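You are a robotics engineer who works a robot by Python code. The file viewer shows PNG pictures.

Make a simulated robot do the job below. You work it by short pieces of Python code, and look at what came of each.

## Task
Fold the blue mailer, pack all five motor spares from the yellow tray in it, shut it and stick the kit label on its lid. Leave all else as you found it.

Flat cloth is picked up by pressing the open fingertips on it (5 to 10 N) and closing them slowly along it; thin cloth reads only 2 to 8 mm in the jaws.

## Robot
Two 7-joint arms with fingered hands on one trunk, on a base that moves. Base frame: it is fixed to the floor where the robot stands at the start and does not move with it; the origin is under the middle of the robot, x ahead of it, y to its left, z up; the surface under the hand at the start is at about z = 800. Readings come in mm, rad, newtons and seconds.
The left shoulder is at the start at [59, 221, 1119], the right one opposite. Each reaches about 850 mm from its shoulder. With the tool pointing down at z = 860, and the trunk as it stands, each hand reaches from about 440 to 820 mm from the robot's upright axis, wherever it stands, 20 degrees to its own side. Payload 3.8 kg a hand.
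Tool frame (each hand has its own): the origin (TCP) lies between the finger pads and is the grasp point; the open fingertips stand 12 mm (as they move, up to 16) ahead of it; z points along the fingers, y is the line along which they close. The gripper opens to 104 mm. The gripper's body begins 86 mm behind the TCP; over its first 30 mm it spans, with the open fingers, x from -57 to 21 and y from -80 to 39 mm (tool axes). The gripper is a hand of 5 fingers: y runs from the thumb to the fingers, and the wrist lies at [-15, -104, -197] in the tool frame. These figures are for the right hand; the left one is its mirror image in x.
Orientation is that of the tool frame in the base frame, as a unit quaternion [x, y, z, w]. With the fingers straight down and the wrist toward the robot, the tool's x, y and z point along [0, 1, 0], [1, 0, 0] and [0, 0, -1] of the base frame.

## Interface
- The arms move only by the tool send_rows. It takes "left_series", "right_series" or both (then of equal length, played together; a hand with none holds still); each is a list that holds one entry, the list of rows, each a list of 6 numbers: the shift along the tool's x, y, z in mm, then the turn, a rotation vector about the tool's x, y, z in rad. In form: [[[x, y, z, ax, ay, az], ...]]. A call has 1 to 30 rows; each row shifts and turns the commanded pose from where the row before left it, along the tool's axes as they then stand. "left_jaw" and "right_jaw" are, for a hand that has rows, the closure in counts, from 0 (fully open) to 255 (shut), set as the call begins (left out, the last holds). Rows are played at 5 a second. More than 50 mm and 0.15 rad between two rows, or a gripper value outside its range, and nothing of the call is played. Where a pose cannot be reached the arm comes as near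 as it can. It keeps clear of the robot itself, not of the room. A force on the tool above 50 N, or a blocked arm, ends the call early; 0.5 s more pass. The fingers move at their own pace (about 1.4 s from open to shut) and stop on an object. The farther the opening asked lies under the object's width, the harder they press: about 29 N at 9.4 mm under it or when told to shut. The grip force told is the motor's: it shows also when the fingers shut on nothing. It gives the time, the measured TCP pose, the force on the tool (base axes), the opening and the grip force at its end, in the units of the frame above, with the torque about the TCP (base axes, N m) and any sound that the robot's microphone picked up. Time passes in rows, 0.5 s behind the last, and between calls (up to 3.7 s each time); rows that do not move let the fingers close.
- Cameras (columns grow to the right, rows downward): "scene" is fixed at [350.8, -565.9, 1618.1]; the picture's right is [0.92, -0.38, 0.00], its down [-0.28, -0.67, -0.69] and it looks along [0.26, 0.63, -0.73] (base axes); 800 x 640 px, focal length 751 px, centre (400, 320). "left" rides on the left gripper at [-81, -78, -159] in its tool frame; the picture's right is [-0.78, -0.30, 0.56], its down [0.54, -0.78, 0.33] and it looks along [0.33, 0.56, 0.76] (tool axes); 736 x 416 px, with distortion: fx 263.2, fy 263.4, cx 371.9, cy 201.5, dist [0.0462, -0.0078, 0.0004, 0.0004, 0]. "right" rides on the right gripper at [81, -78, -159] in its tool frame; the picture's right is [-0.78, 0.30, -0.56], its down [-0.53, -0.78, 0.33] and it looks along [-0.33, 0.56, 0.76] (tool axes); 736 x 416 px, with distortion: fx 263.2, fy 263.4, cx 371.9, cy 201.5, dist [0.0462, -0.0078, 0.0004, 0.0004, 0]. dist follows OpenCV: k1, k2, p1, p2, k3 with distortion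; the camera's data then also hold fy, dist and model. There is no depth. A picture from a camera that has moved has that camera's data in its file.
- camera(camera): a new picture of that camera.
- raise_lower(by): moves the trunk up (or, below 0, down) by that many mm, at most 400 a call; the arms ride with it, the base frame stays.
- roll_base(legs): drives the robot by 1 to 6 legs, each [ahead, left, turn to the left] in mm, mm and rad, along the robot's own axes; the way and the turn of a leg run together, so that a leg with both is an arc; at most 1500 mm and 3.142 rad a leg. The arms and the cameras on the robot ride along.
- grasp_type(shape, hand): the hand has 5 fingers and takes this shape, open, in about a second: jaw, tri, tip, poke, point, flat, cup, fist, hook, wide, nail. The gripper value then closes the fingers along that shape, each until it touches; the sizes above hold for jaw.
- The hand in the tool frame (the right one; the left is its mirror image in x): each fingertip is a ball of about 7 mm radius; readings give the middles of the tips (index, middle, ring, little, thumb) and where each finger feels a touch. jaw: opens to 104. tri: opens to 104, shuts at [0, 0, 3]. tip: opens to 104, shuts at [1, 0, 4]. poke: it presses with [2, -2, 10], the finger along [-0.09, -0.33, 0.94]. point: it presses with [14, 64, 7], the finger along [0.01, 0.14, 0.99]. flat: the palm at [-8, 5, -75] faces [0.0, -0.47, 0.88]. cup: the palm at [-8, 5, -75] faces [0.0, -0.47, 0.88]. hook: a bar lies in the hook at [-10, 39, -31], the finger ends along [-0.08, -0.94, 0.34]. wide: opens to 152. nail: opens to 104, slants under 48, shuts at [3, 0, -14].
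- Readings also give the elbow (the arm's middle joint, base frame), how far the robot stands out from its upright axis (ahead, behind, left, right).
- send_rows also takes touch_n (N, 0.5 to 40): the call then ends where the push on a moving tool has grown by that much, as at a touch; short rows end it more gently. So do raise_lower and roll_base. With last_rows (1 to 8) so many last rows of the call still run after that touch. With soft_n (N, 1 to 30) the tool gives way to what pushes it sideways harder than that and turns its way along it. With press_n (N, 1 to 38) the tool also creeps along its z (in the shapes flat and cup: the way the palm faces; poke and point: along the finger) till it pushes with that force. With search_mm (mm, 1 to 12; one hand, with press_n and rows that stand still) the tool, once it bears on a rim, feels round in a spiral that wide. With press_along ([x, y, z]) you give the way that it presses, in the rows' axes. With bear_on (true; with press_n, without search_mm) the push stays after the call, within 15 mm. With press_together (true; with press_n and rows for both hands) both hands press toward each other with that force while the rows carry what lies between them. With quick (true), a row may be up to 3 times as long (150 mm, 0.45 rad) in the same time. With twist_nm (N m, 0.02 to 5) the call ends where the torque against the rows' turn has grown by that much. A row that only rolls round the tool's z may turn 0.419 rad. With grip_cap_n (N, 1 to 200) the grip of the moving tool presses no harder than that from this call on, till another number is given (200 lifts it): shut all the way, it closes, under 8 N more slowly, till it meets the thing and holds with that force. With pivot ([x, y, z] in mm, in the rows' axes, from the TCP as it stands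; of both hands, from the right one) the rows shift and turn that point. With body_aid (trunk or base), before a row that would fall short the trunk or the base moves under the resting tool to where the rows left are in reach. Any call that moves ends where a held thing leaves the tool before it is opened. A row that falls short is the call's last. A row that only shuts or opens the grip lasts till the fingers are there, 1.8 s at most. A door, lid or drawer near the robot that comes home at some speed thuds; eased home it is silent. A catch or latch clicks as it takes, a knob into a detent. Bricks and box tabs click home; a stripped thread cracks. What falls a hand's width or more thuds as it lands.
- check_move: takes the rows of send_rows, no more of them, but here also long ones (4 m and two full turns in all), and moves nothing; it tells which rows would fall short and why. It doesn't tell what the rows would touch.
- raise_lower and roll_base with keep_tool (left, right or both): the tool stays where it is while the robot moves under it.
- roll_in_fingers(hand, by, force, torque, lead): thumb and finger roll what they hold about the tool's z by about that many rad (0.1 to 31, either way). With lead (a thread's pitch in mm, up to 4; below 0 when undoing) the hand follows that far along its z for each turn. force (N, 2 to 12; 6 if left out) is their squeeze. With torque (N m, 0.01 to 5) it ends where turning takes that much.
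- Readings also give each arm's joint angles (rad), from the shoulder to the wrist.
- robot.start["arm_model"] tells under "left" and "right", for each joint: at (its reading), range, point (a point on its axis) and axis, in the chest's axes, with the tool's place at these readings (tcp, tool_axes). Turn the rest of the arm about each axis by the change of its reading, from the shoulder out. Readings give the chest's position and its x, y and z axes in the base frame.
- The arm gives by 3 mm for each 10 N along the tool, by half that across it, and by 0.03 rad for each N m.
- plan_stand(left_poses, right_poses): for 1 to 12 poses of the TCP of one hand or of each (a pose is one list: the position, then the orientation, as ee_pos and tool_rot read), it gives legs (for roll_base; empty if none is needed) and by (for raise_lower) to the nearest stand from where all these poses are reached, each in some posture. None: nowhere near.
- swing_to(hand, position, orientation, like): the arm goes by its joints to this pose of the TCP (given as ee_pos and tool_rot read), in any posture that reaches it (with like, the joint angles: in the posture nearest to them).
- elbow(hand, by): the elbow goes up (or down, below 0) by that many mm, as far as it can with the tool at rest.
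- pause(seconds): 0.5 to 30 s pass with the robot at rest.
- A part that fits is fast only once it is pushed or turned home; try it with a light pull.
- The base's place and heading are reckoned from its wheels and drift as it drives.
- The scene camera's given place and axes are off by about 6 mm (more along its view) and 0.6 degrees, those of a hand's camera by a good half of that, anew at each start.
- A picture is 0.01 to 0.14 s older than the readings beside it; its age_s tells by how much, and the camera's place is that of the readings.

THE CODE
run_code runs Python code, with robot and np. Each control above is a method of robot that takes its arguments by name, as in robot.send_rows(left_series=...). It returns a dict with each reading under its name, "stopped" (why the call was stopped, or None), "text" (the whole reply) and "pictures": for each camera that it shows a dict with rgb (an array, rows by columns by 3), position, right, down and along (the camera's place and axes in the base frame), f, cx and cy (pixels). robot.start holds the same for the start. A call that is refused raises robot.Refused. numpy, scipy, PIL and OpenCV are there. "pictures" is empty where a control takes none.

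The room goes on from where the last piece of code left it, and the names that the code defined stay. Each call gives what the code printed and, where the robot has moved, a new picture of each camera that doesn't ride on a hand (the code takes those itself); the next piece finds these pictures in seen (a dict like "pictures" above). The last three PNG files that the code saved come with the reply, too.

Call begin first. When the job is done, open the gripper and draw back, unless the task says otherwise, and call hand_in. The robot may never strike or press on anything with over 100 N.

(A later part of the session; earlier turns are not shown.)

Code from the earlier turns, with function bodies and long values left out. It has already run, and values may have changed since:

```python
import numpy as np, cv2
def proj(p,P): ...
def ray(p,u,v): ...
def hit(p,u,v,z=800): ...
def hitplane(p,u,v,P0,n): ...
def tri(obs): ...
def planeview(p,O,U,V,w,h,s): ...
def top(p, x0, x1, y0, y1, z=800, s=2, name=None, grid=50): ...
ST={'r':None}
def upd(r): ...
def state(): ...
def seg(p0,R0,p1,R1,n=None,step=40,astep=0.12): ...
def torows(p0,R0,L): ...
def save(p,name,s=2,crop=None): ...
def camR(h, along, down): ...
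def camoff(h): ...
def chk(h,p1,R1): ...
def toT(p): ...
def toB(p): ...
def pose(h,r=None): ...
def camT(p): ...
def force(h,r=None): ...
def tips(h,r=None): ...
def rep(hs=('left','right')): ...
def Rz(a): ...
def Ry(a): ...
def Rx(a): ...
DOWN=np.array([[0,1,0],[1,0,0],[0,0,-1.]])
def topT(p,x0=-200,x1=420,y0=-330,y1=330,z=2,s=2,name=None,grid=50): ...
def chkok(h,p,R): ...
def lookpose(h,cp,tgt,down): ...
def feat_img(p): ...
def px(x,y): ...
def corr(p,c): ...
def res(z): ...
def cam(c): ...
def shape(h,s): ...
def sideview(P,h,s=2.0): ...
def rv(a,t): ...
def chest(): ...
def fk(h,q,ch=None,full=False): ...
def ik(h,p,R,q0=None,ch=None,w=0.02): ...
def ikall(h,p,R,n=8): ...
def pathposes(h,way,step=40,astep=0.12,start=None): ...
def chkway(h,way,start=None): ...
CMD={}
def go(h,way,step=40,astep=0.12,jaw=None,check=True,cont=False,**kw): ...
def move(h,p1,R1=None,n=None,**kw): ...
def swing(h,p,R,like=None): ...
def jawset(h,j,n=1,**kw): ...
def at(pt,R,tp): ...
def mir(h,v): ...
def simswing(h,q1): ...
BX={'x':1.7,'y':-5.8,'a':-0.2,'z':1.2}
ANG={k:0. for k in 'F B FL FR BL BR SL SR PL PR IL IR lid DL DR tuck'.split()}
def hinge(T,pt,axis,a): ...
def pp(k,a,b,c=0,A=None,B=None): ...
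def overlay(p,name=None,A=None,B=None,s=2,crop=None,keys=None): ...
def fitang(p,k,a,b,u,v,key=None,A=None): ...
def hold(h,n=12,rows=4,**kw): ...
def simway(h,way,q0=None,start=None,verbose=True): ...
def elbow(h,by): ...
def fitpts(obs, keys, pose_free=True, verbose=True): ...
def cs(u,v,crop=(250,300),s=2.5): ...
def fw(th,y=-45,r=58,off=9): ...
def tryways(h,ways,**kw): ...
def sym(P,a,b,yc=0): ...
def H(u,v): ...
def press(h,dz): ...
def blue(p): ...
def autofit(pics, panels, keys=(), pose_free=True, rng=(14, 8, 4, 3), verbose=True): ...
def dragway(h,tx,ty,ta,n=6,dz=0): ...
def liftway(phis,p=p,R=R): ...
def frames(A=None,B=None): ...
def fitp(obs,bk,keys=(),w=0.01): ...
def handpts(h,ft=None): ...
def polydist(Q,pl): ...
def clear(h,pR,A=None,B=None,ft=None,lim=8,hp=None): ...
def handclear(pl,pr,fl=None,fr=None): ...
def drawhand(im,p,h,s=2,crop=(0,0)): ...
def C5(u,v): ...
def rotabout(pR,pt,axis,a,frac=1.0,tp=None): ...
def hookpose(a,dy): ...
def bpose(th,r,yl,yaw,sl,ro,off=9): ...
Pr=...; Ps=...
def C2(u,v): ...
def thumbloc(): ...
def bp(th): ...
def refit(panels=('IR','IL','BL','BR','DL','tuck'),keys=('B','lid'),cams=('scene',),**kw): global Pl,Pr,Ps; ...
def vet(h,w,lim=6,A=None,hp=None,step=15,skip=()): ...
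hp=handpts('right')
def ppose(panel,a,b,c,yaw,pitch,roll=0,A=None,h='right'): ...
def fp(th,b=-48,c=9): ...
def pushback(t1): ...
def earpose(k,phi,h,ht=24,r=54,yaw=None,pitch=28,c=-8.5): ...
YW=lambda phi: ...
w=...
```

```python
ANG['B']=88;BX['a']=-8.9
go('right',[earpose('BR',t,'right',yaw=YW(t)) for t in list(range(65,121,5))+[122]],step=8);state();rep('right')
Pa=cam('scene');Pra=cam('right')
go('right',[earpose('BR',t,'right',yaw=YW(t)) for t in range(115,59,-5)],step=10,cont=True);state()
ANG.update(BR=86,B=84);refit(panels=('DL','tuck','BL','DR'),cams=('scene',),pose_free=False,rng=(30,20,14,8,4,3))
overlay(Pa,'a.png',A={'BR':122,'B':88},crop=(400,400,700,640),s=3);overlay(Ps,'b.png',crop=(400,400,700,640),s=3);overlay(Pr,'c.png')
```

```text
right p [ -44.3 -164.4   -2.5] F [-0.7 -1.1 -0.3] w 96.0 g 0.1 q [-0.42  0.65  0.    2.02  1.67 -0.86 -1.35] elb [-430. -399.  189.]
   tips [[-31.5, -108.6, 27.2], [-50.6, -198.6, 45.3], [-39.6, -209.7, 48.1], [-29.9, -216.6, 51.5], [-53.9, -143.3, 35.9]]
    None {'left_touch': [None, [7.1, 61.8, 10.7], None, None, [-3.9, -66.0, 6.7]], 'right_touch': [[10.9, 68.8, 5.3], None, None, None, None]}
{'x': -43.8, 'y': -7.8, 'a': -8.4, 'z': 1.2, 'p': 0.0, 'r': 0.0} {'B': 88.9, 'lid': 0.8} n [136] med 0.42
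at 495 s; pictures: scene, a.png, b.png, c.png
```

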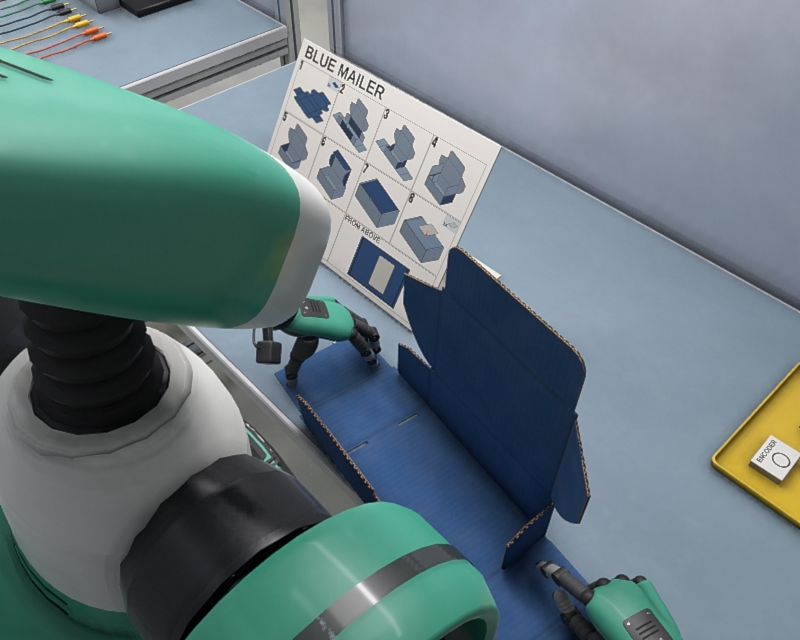

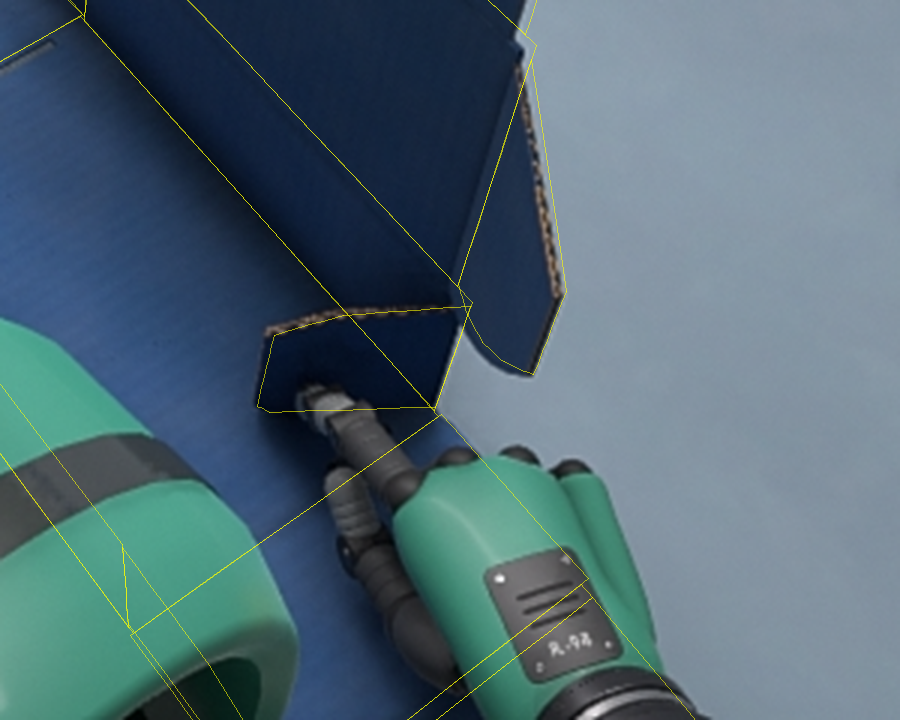

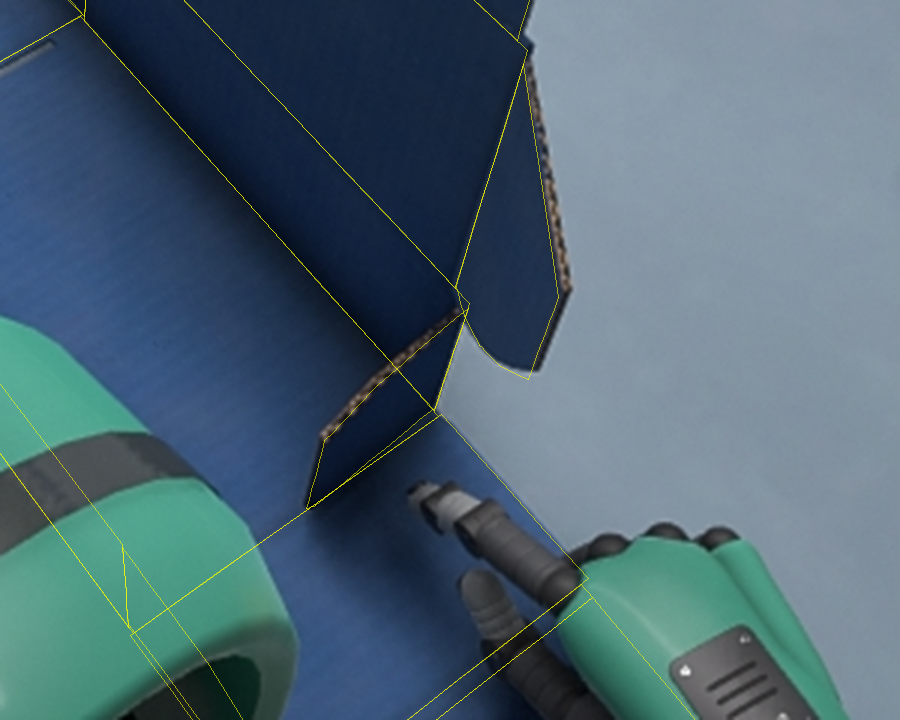

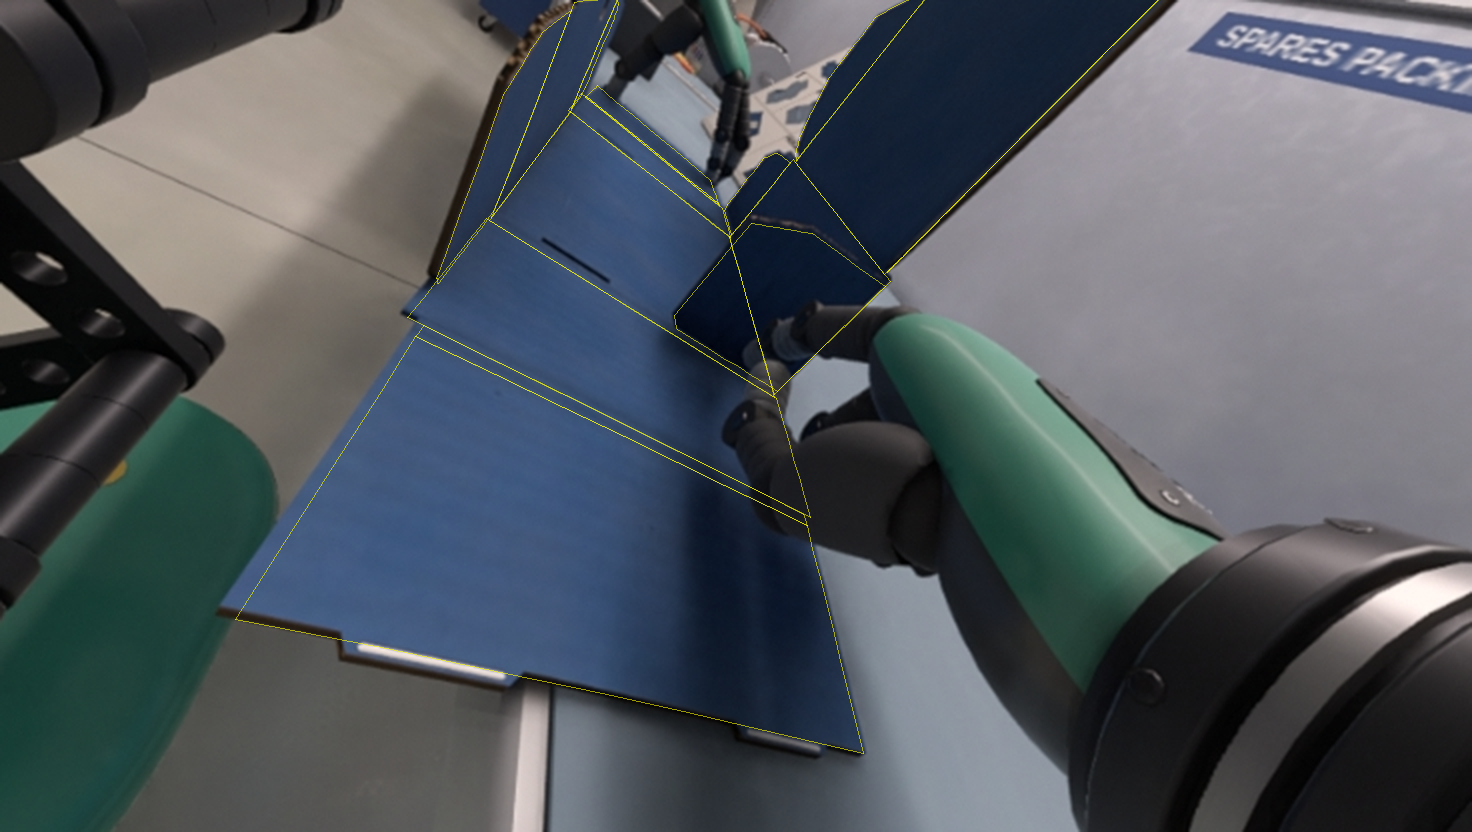

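```python
ANG.update(BR=86.5,B=88.9,F=85);BX.update(x=-44.5,y=-8.5,a=-9.2)
YF=lambda phi: np.interp(phi,[30,125],[76,80])
p,R=pose('right')
w=[(p+[-10,-60,10],R),earpose('FR',-10,'right',ht=35,r=105,yaw=74),earpose('FR',-13,'right',yaw=76)]
for phi in (0,30,60,90,122): print(phi,clear('right',earpose('FR',phi,'right',yaw=YF(phi)),A={'FR':phi},lim=10,hp=hp))
if vet('right',w) and chkway('right',w+[earpose('FR',t,'right',yaw=YF(t)) for t in range(0,121,30)])[0]:
    go('right',w,step=20)
    go('right',[earpose('FR',t,'right',yaw=YF(t)) for t in range(-5,61,5)],step=8,cont=True);state();rep()
    ANG.update(FR=58,F=90);Pr=cam('right');Pl=cam('left')
    overlay(Pl,'a.png');overlay(Pr,'b.png')
```

```text
0 {'idx-FR': -4}
30 {'idx-FR': 0}
60 {'idx-FR': 0}
90 {'idx-FR': 0}
122 {'idx-FR': 0}
left p [ -8.5 228.4  12.4] F [-0.2  1.9 27.2] w 93.0 g 0.0 q [ 1.48  1.44 -2.13  2.27  0.34 -0.57  1.05] elb [-277.  502.  382.]
   tips [[41.4, 197.4, 11.7], [49.7, 213.9, 10.3], [57.5, 228.0, 15.0], [61.1, 243.2, 34.9], [-63.3, 252.0, 10.9]]
right p [-104.4 -212.5   -2. ] F [-0.9 -0.6 -0.3] w 96.0 g 0.1 q [-0.52  0.71  0.17  1.96  1.86 -1.18 -1.6 ] elb [-444. -418.  208.]
   tips [[-105.2, -156.0, 27.2], [-101.5, -246.8, 46.0], [-88.0, -254.7, 48.8], [-76.9, -258.9, 52.2], [-118.9, -194.2, 36.3]]
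    None {'left_touch': [None, [6.9, 62.0, 11.9], None, None, [-3.8, -66.0, 7.3]], 'right_touch': [[10.0, 68.0, 5.5], None, None, None, None]}
at 506 s; pictures: scene, a.png, b.png
```

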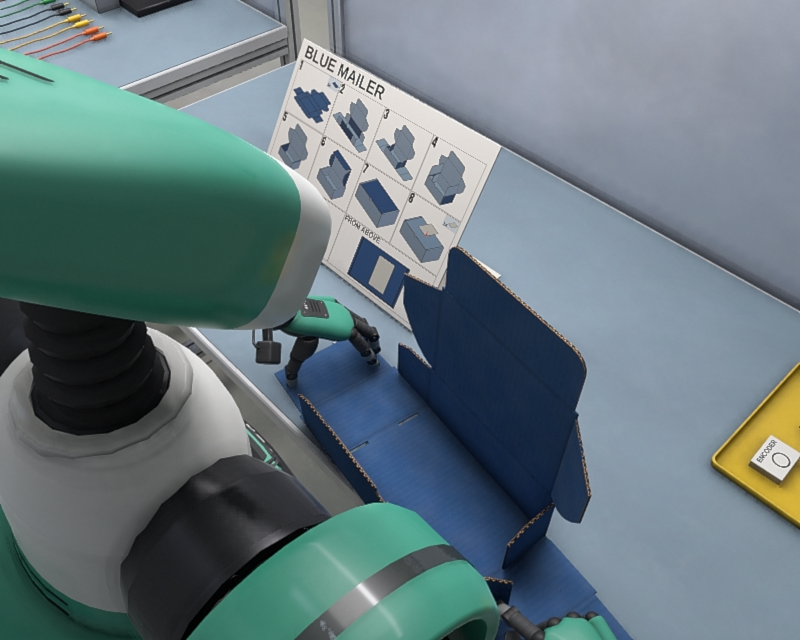

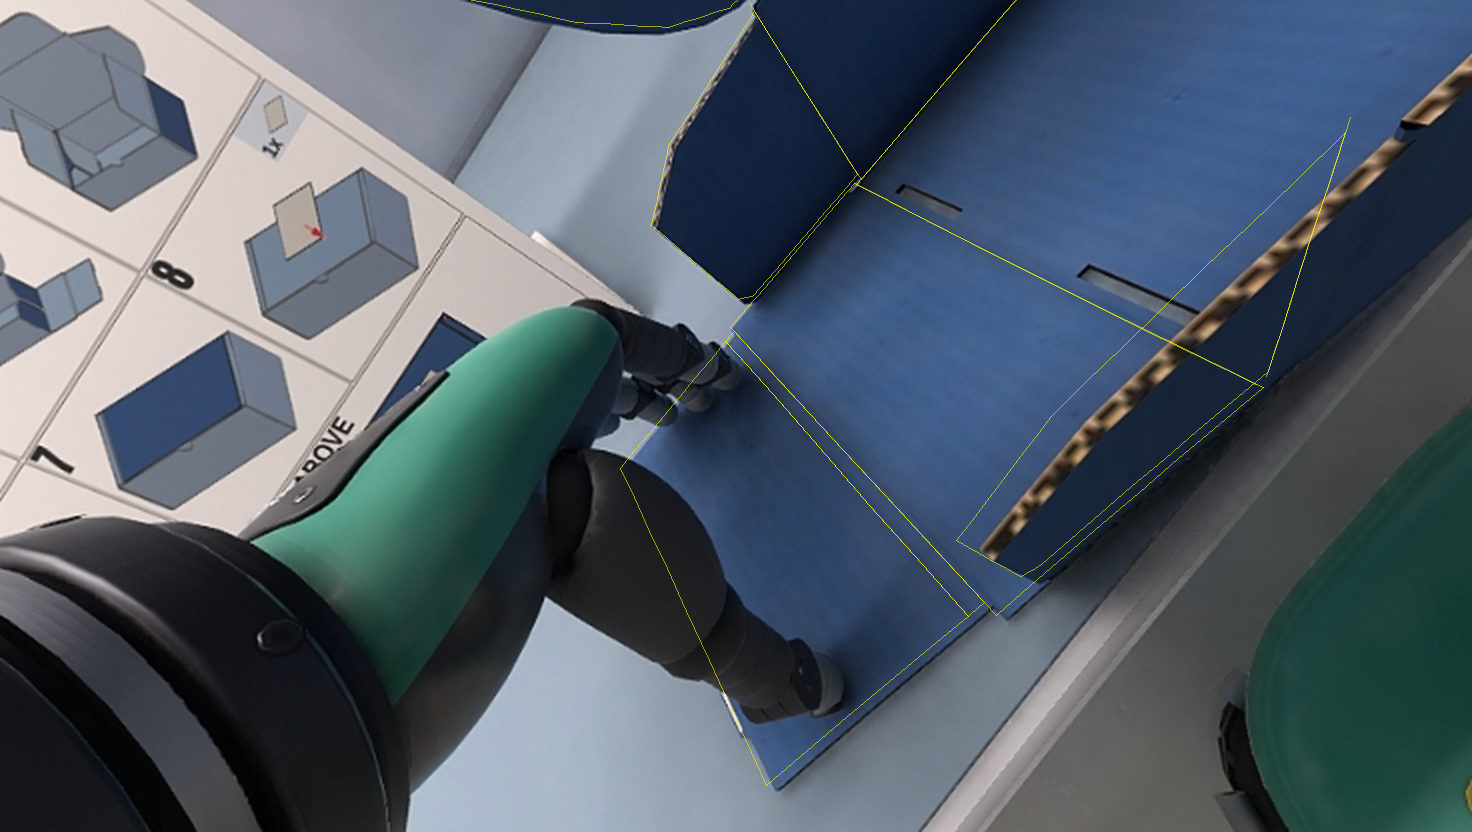

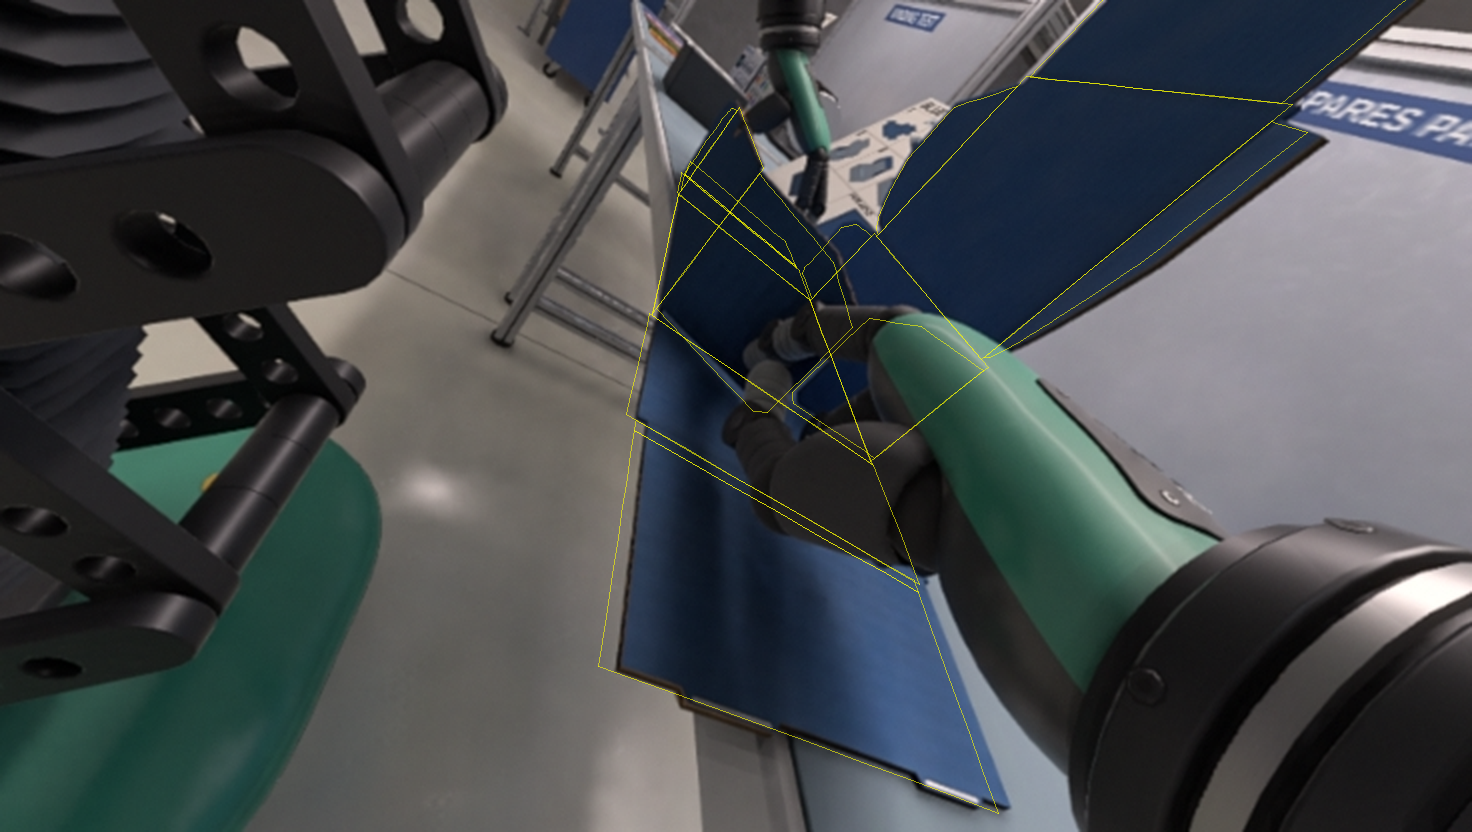

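```python
BX.update(x=-44,y=-8.5,a=-8.4);ANG['F']=87
go('right',[earpose('FR',t,'right',yaw=YF(t)) for t in list(range(65,121,5))+[123]],step=8);state();rep('right')
go('right',[earpose('FR',t,'right',yaw=YF(t)) for t in range(115,59,-5)],step=10,cont=True)
p,R=pose('right');go('right',[(p+[0,-40,40],R),([-60,-260,130],Rz(75)@DOWN)]);shape('right','jaw')
ANG.update(FR=86);Pr=cam('right');Ps=cam('scene');Pl=cam('left')
overlay(Pr,'b.png')
```

```text
right p [ -82.4 -154.4   -2.2] F [ 0.4 -1.2  0.2] w 0.0 g 0.0 q [-0.35  0.7  -0.04  1.97  1.76 -1.11 -1.5 ] elb [-414. -410.  192.]
   tips [[-86.7, -97.5, 27.1], [-78.2, -188.9, 45.6], [-64.3, -196.2, 48.3], [-53.0, -200.0, 51.7], [-97.8, -137.0, 36.2]]
    None {'left_touch': [None, [7.6, 61.9, 11.3], None, None, [-3.9, -65.9, 6.3]], 'right_touch': [[18.9, 68.7, 4.8], None, None, None, None]}
at 518 s; pictures: scene, b.png
```

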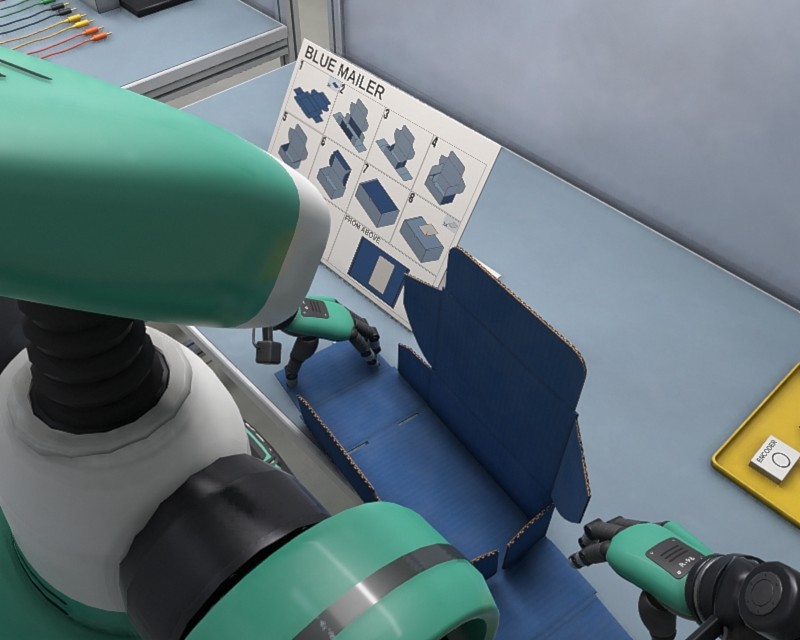

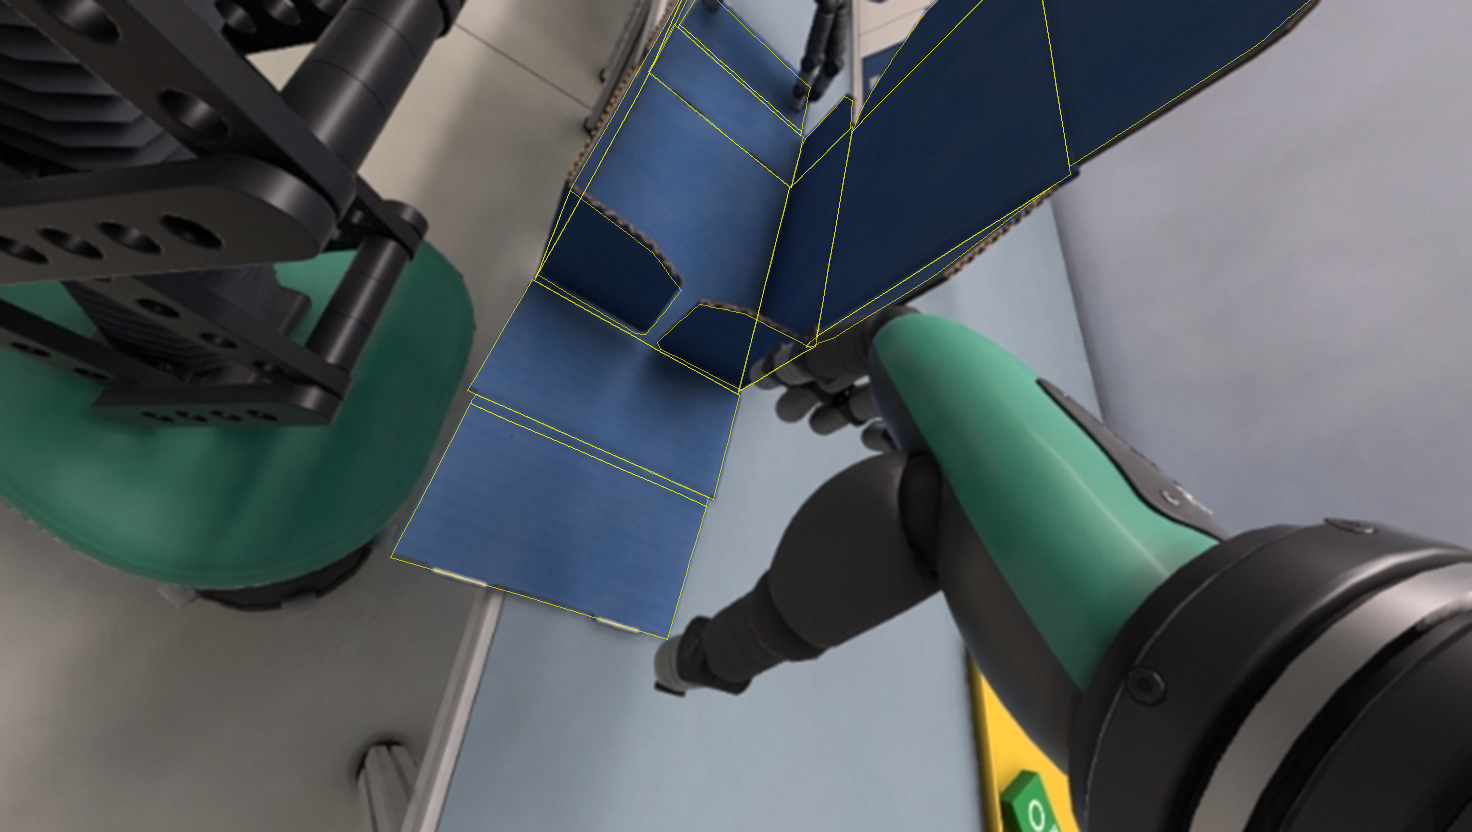

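```python
print(ST['r']['right_fingertips'],ST['r']['right_width'])
jawset('right',0,2);hpj=handpts('right')
Rr=Rz(65)@DOWN@Rx(4)
w=[([-72,-228,60],Rr),([-72,-228,25],Rr)]
if vet('right',w,lim=10):
    go('right',w);go('right',[([-72,-228,8],Rr)],step=3,cont=True);state();rep('right')
    p,R=pose('left');go('left',[(p+[0,0,25],R),([-20,270,90],Rz(-60)@Ry(-10)@DOWN)],step=20);shape('left','point');state();rep();print(ST['r']['left_fingertips'])
```

```text
[[6.8, 59.4, 3.2], [-11.0, 51.1, 3.6], [-27.5, 53.2, 2.2], [-43.7, 44.2, -13.7], [1.6, -54.9, 2.5]] 90.4
   [ -61. -255.  119.] {'mid-DR': 2}
   [ -63. -250.  107.] {'mid-DR': -2}
   [ -65. -244.   95.] {'mid-DR': 1}
   [ -67. -239.   83.] {'mid-DR': 5}
   [ -70. -233.   72.] {'mid-DR': 9}
   [ -72. -228.   25.] {'mid-SR': 7, 'idx-SR': 8, 'mid-table': 9}
at 521 s; pictures: scene
```

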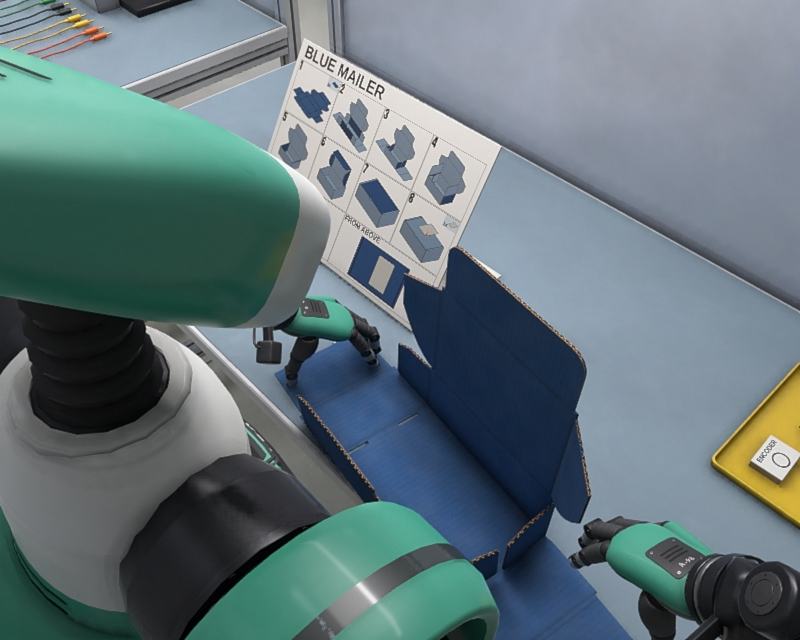

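```python
w=[([-80,-275,110],Rr),([-80,-265,45],Rr),([-76,-235,25],Rr)]
if vet('right',w,lim=6):
    go('right',w);go('right',[([-76,-235,8],Rr)],step=3,cont=True);state();rep('right')
    p,R=pose('left');go('left',[(p+[0,0,25],R),([-20,280,90],Rz(-60)@Ry(-10)@DOWN)],step=20);shape('left','point');state();rep();print(ST['r']['left_fingertips'])
```

```text
right p [ -76.2 -232.8   15.9] F [-4.4 -4.6 22.1] w 101.1 g 0.1 q [-0.44  1.13  0.    2.24  1.31 -0.9  -0.7 ] elb [-380. -489.  285.]
   tips [[-56.9, -177.6, 11.0], [-42.9, -185.6, 10.5], [-25.3, -190.8, 14.9], [-13.2, -200.6, 32.3], [-101.6, -287.3, 16.0]]
    None {'left_touch': [None, [6.7, 62.8, 10.7], None, None, [-4.3, -65.7, 6.9]], 'right_touch': [None, [-8.2, 58.6, 12.2], None, None, None]}
left p [-18.6 282.2  77.8] F [ 0.3 -0.1  0.2] w 0.0 g 0.1 q [ 1.6   1.72 -2.01  2.1   2.15 -0.59 -1.16] elb [-354.  512.  394.]
   tips [[-0.3, 225.3, 84.5], [-18.5, 301.6, 132.4], [-7.4, 313.0, 136.4], [2.9, 320.4, 141.2], [-20.7, 251.1, 110.4]]
right p [ -73.3 -227.8   14.5] F [ 2.1  4.4 18.7] w 101.5 g 0.1 q [-0.42  1.13 -0.01  2.24  1.3  -0.9  -0.7 ] elb [-380. -488.  282.]
   tips [[-53.9, -172.7, 10.0], [-37.4, -177.2, 8.9], [-22.4, -185.9, 13.9], [-10.4, -194.7, 32.6], [-99.0, -282.5, 13.1]]
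    None {'right_touch': [None, [-7.5, 64.5, 11.4], None, None, None]}
[[-13.3, 58.5, 3.8], [9.2, -6.9, -56.8], [24.5, -10.2, -61.7], [37.0, -10.5, -66.8], [-18.1, 30.9, -27.4]]
at 532 s; pictures: scene
```

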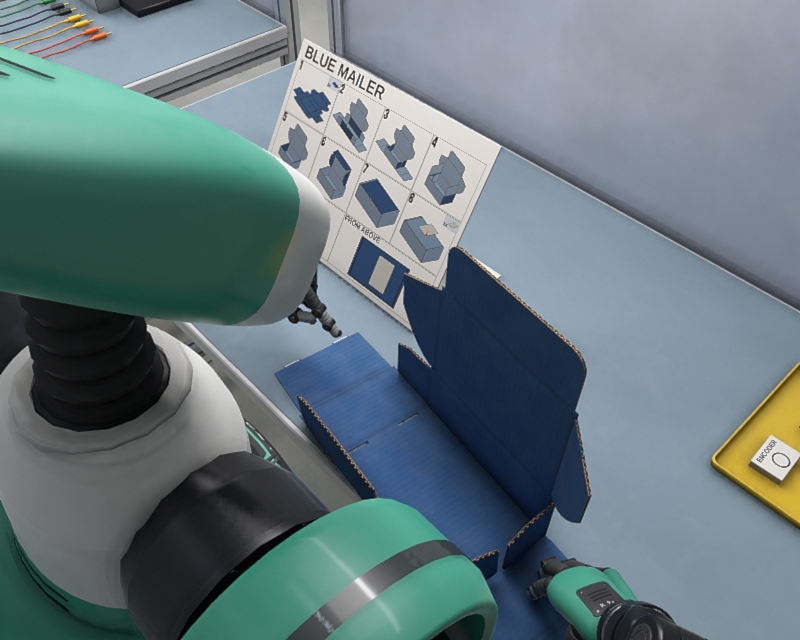

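```python
hpl=handpts('left');PT=np.array([13.3,61,1.])
refit(panels=('IL','BL','DL','tuck'),keys=('B',),cams=('scene','left'))
w=[earpose('BL',-10,'left',ht=60,r=110,yaw=72),earpose('BL',-14,'left',ht=24,r=95,yaw=76),earpose('BL',-17,'left',r=52,yaw=78)]
ok=vet('left',w,lim=12);print(ok)
```

```text
{'x': -45.6, 'y': -8.4, 'a': -8.8, 'z': 1.2, 'p': 0.0, 'r': 0.0} {'B': 88.6} n [153, 77] med 0.98
   [ 81. 195.  -3.] {'idx-BL': 5, 'thb-BL': 3}
True
at 532 s; pictures: scene
```

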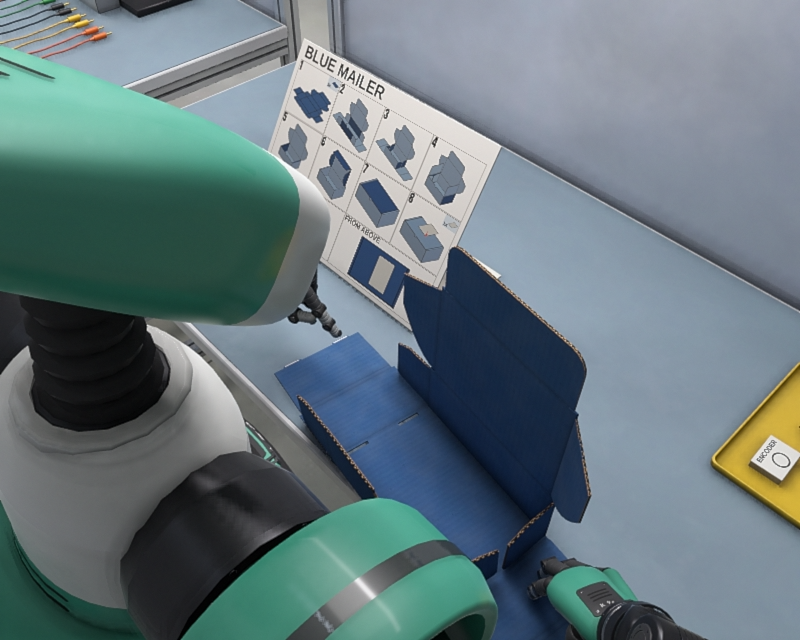

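```python
go('left',w,step=20);rep('left')
pin=np.array([-39,-175,0.]);Q0=CMD['left']
go('left',[rotabout(Q0,pin,[0,0,1],a) for a in (2,4,6,8,10,12,13.5)],step=6,cont=True);state();rep()
BX.update(x=-78,y=-10,a=2);refit(panels=('IL','BL','DL','tuck','DR'),keys=('B',),cams=('scene',),rng=(30,20,14,8,4,3))
overlay(Ps,'a.png',crop=(250,160,800,640),s=2);overlay(Pl,'b.png')
```

```text
left p [ 78.9 193.9  -1.8] F [ 0.1  1.  -0.4] w 0.0 g 0.1 q [ 0.76  1.04 -1.19  1.4   2.57 -0.89 -1.84] elb [-225.  454.  280.]
   tips [[76.5, 138.8, 22.1], [81.2, 227.7, 45.3], [96.3, 236.5, 49.3], [107.0, 240.2, 52.9], [63.9, 176.0, 36.8]]
    None {'left_touch': [None, None, None, None, [-24.6, 37.2, -21.1]], 'right_touch': [None, [-7.9, 61.4, 10.5], None, None, None]}
left p [-12.  214.8  -2.1] F [-0.7  2.4  0.5] w 95.9 g 0.1 q [-0.13  1.25 -0.47  1.84  2.59 -0.58 -1.88] elb [-335.  493.  304.]
   tips [[-1.9, 159.4, 25.7], [-17.9, 248.5, 44.7], [-5.3, 260.7, 48.6], [4.2, 266.9, 52.2], [-22.3, 194.1, 36.6]]
right p [ -74.  -228.5   14.6] F [ 1.1  2.3 19.2] w 101.7 g 0.2 q [-0.42  1.13 -0.02  2.24  1.3  -0.9  -0.7 ] elb [-382. -486.  285.]
   tips [[-54.6, -173.4, 10.0], [-39.2, -179.9, 9.4], [-23.1, -186.6, 13.9], [-11.0, -195.4, 32.6], [-99.7, -283.2, 13.3]]
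    None {'left_touch': [[-12.1, 67.3, 5.8], None, None, None, None], 'right_touch': [None, [-8.2, 61.6, 11.1], None, None, None]}
{'x': -107.8, 'y': -9.4, 'a': -0.9, 'z': 1.2, 'p': 0.0, 'r': 0.0} {'B': 75.2} n [56] med 1.36
at 541 s; pictures: scene, a.png, b.png
```

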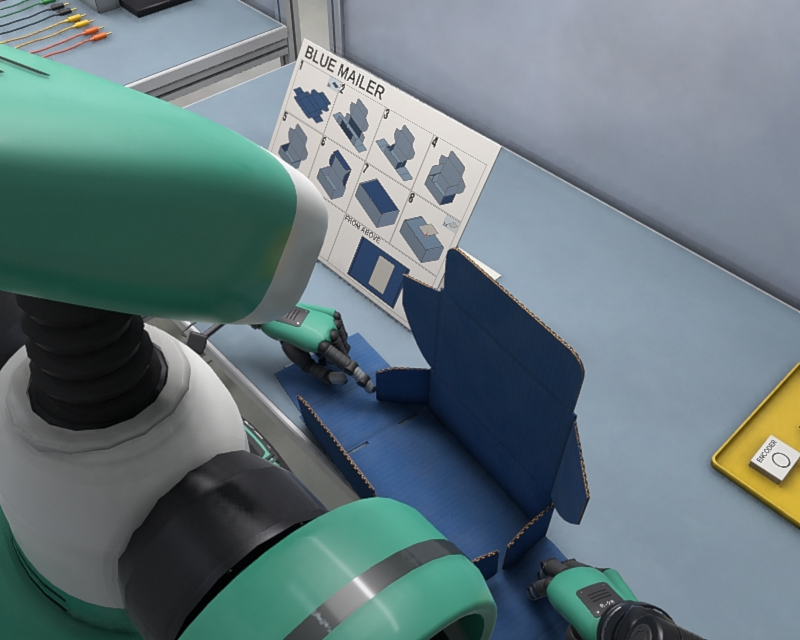

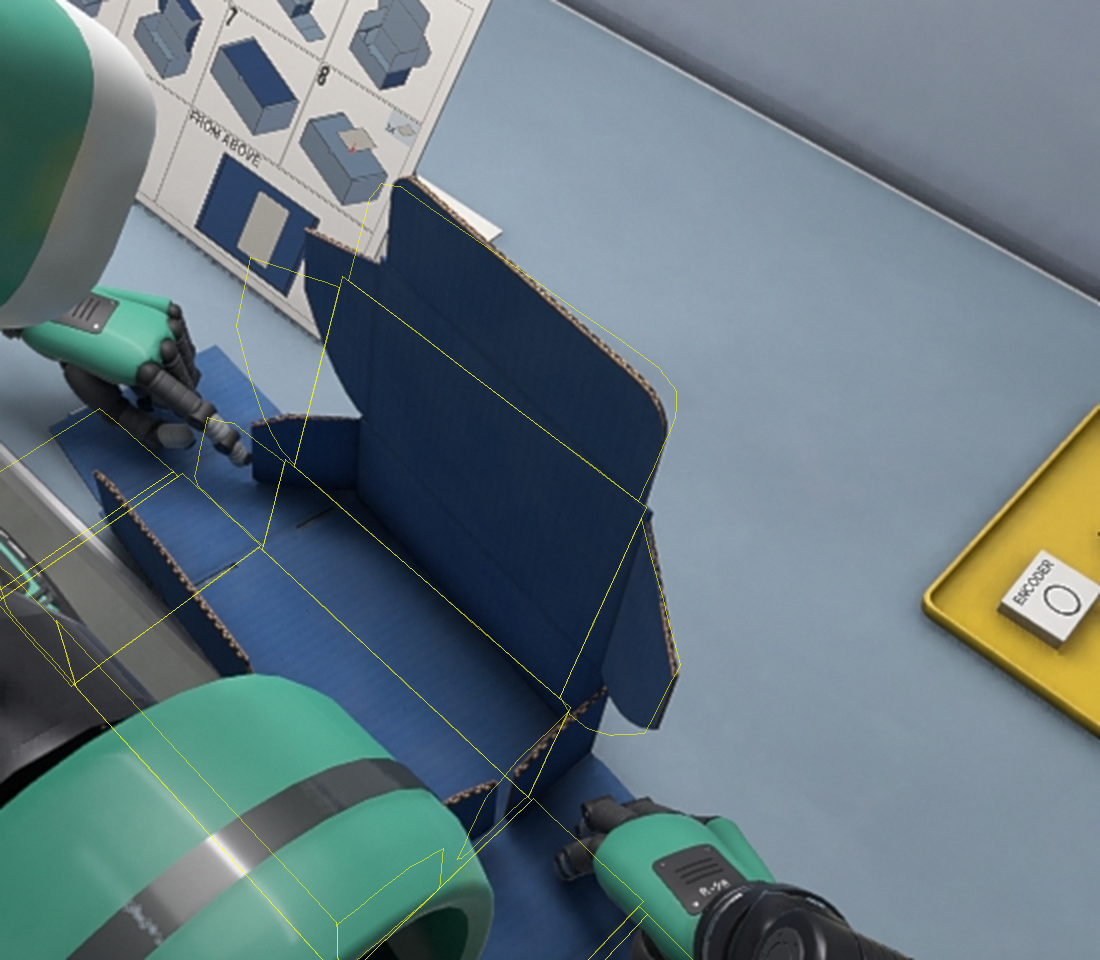

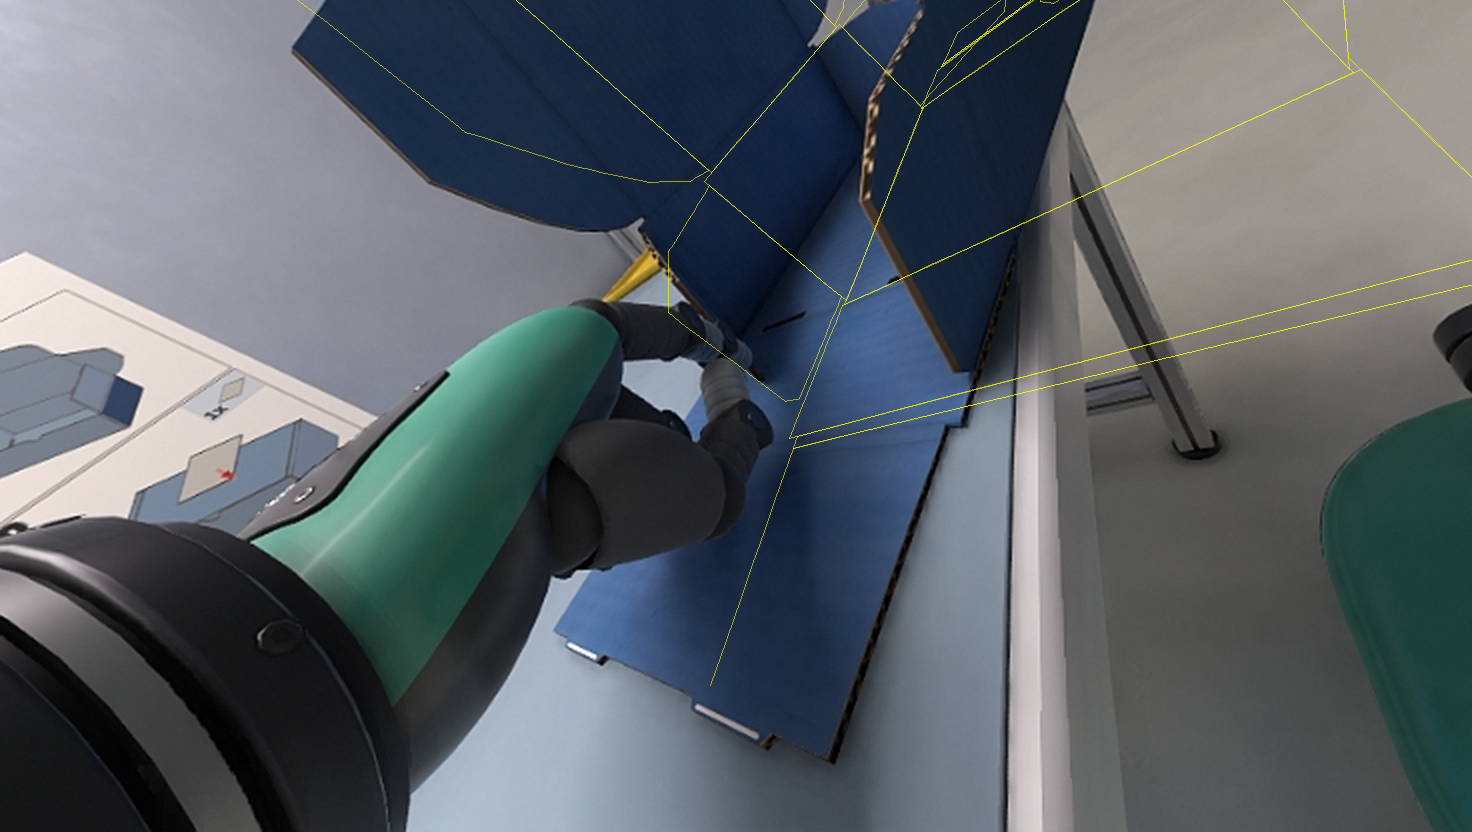

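```python
BX.update(x=-45,y=-8.4,a=-8.6);ANG.update(B=89,BL=48)
go('left',[rotabout(Q0,pin,[0,0,1],a) for a in (12,10,8,6)],step=8,cont=True)
YL=lambda phi: np.interp(phi,[30,125],[84,72])
go('left',[earpose('BL',15,'left',yaw=82)],step=8,cont=True)
go('left',[earpose('BL',t,'left',yaw=YL(t)) for t in list(range(25,121,5))+[122]],step=8,cont=True);state();rep('left')
Pa=cam('scene')
go('left',[earpose('BL',t,'left',yaw=YL(t)) for t in range(115,59,-5)],step=10,cont=True);state()
ANG.update(BL=86);refit(panels=('IL','DL','tuck','DR'),keys=('B',),cams=('scene',))
overlay(Pa,'a.png',A={'BL':122},crop=(250,260,550,500),s=3);overlay(Ps,'b.png',crop=(250,260,550,500),s=3);overlay(Pl,'c.png')
```

```text
left p [ -9.3 138.8  -1.6] F [-0.1 -0.1 -0.2] w 0.2 g 0.2 q [ 0.12  1.11 -0.66  1.87  2.23 -0.61 -1.6 ] elb [-308.  472.  260.]
   tips [[-6.0, 81.6, 27.5], [-10.4, 172.6, 45.5], [3.8, 182.9, 49.5], [14.1, 187.7, 53.2], [-22.4, 119.5, 36.9]]
    None {'right_touch': [None, [-7.8, 62.1, 11.6], None, None, None]}
{'x': -37.2, 'y': -17.1, 'a': -5.1, 'z': 1.2, 'p': 0.0, 'r': 0.0} {'B': 90.3} n [31] med 0.48
at 554 s; pictures: scene, a.png, b.png, c.png
```

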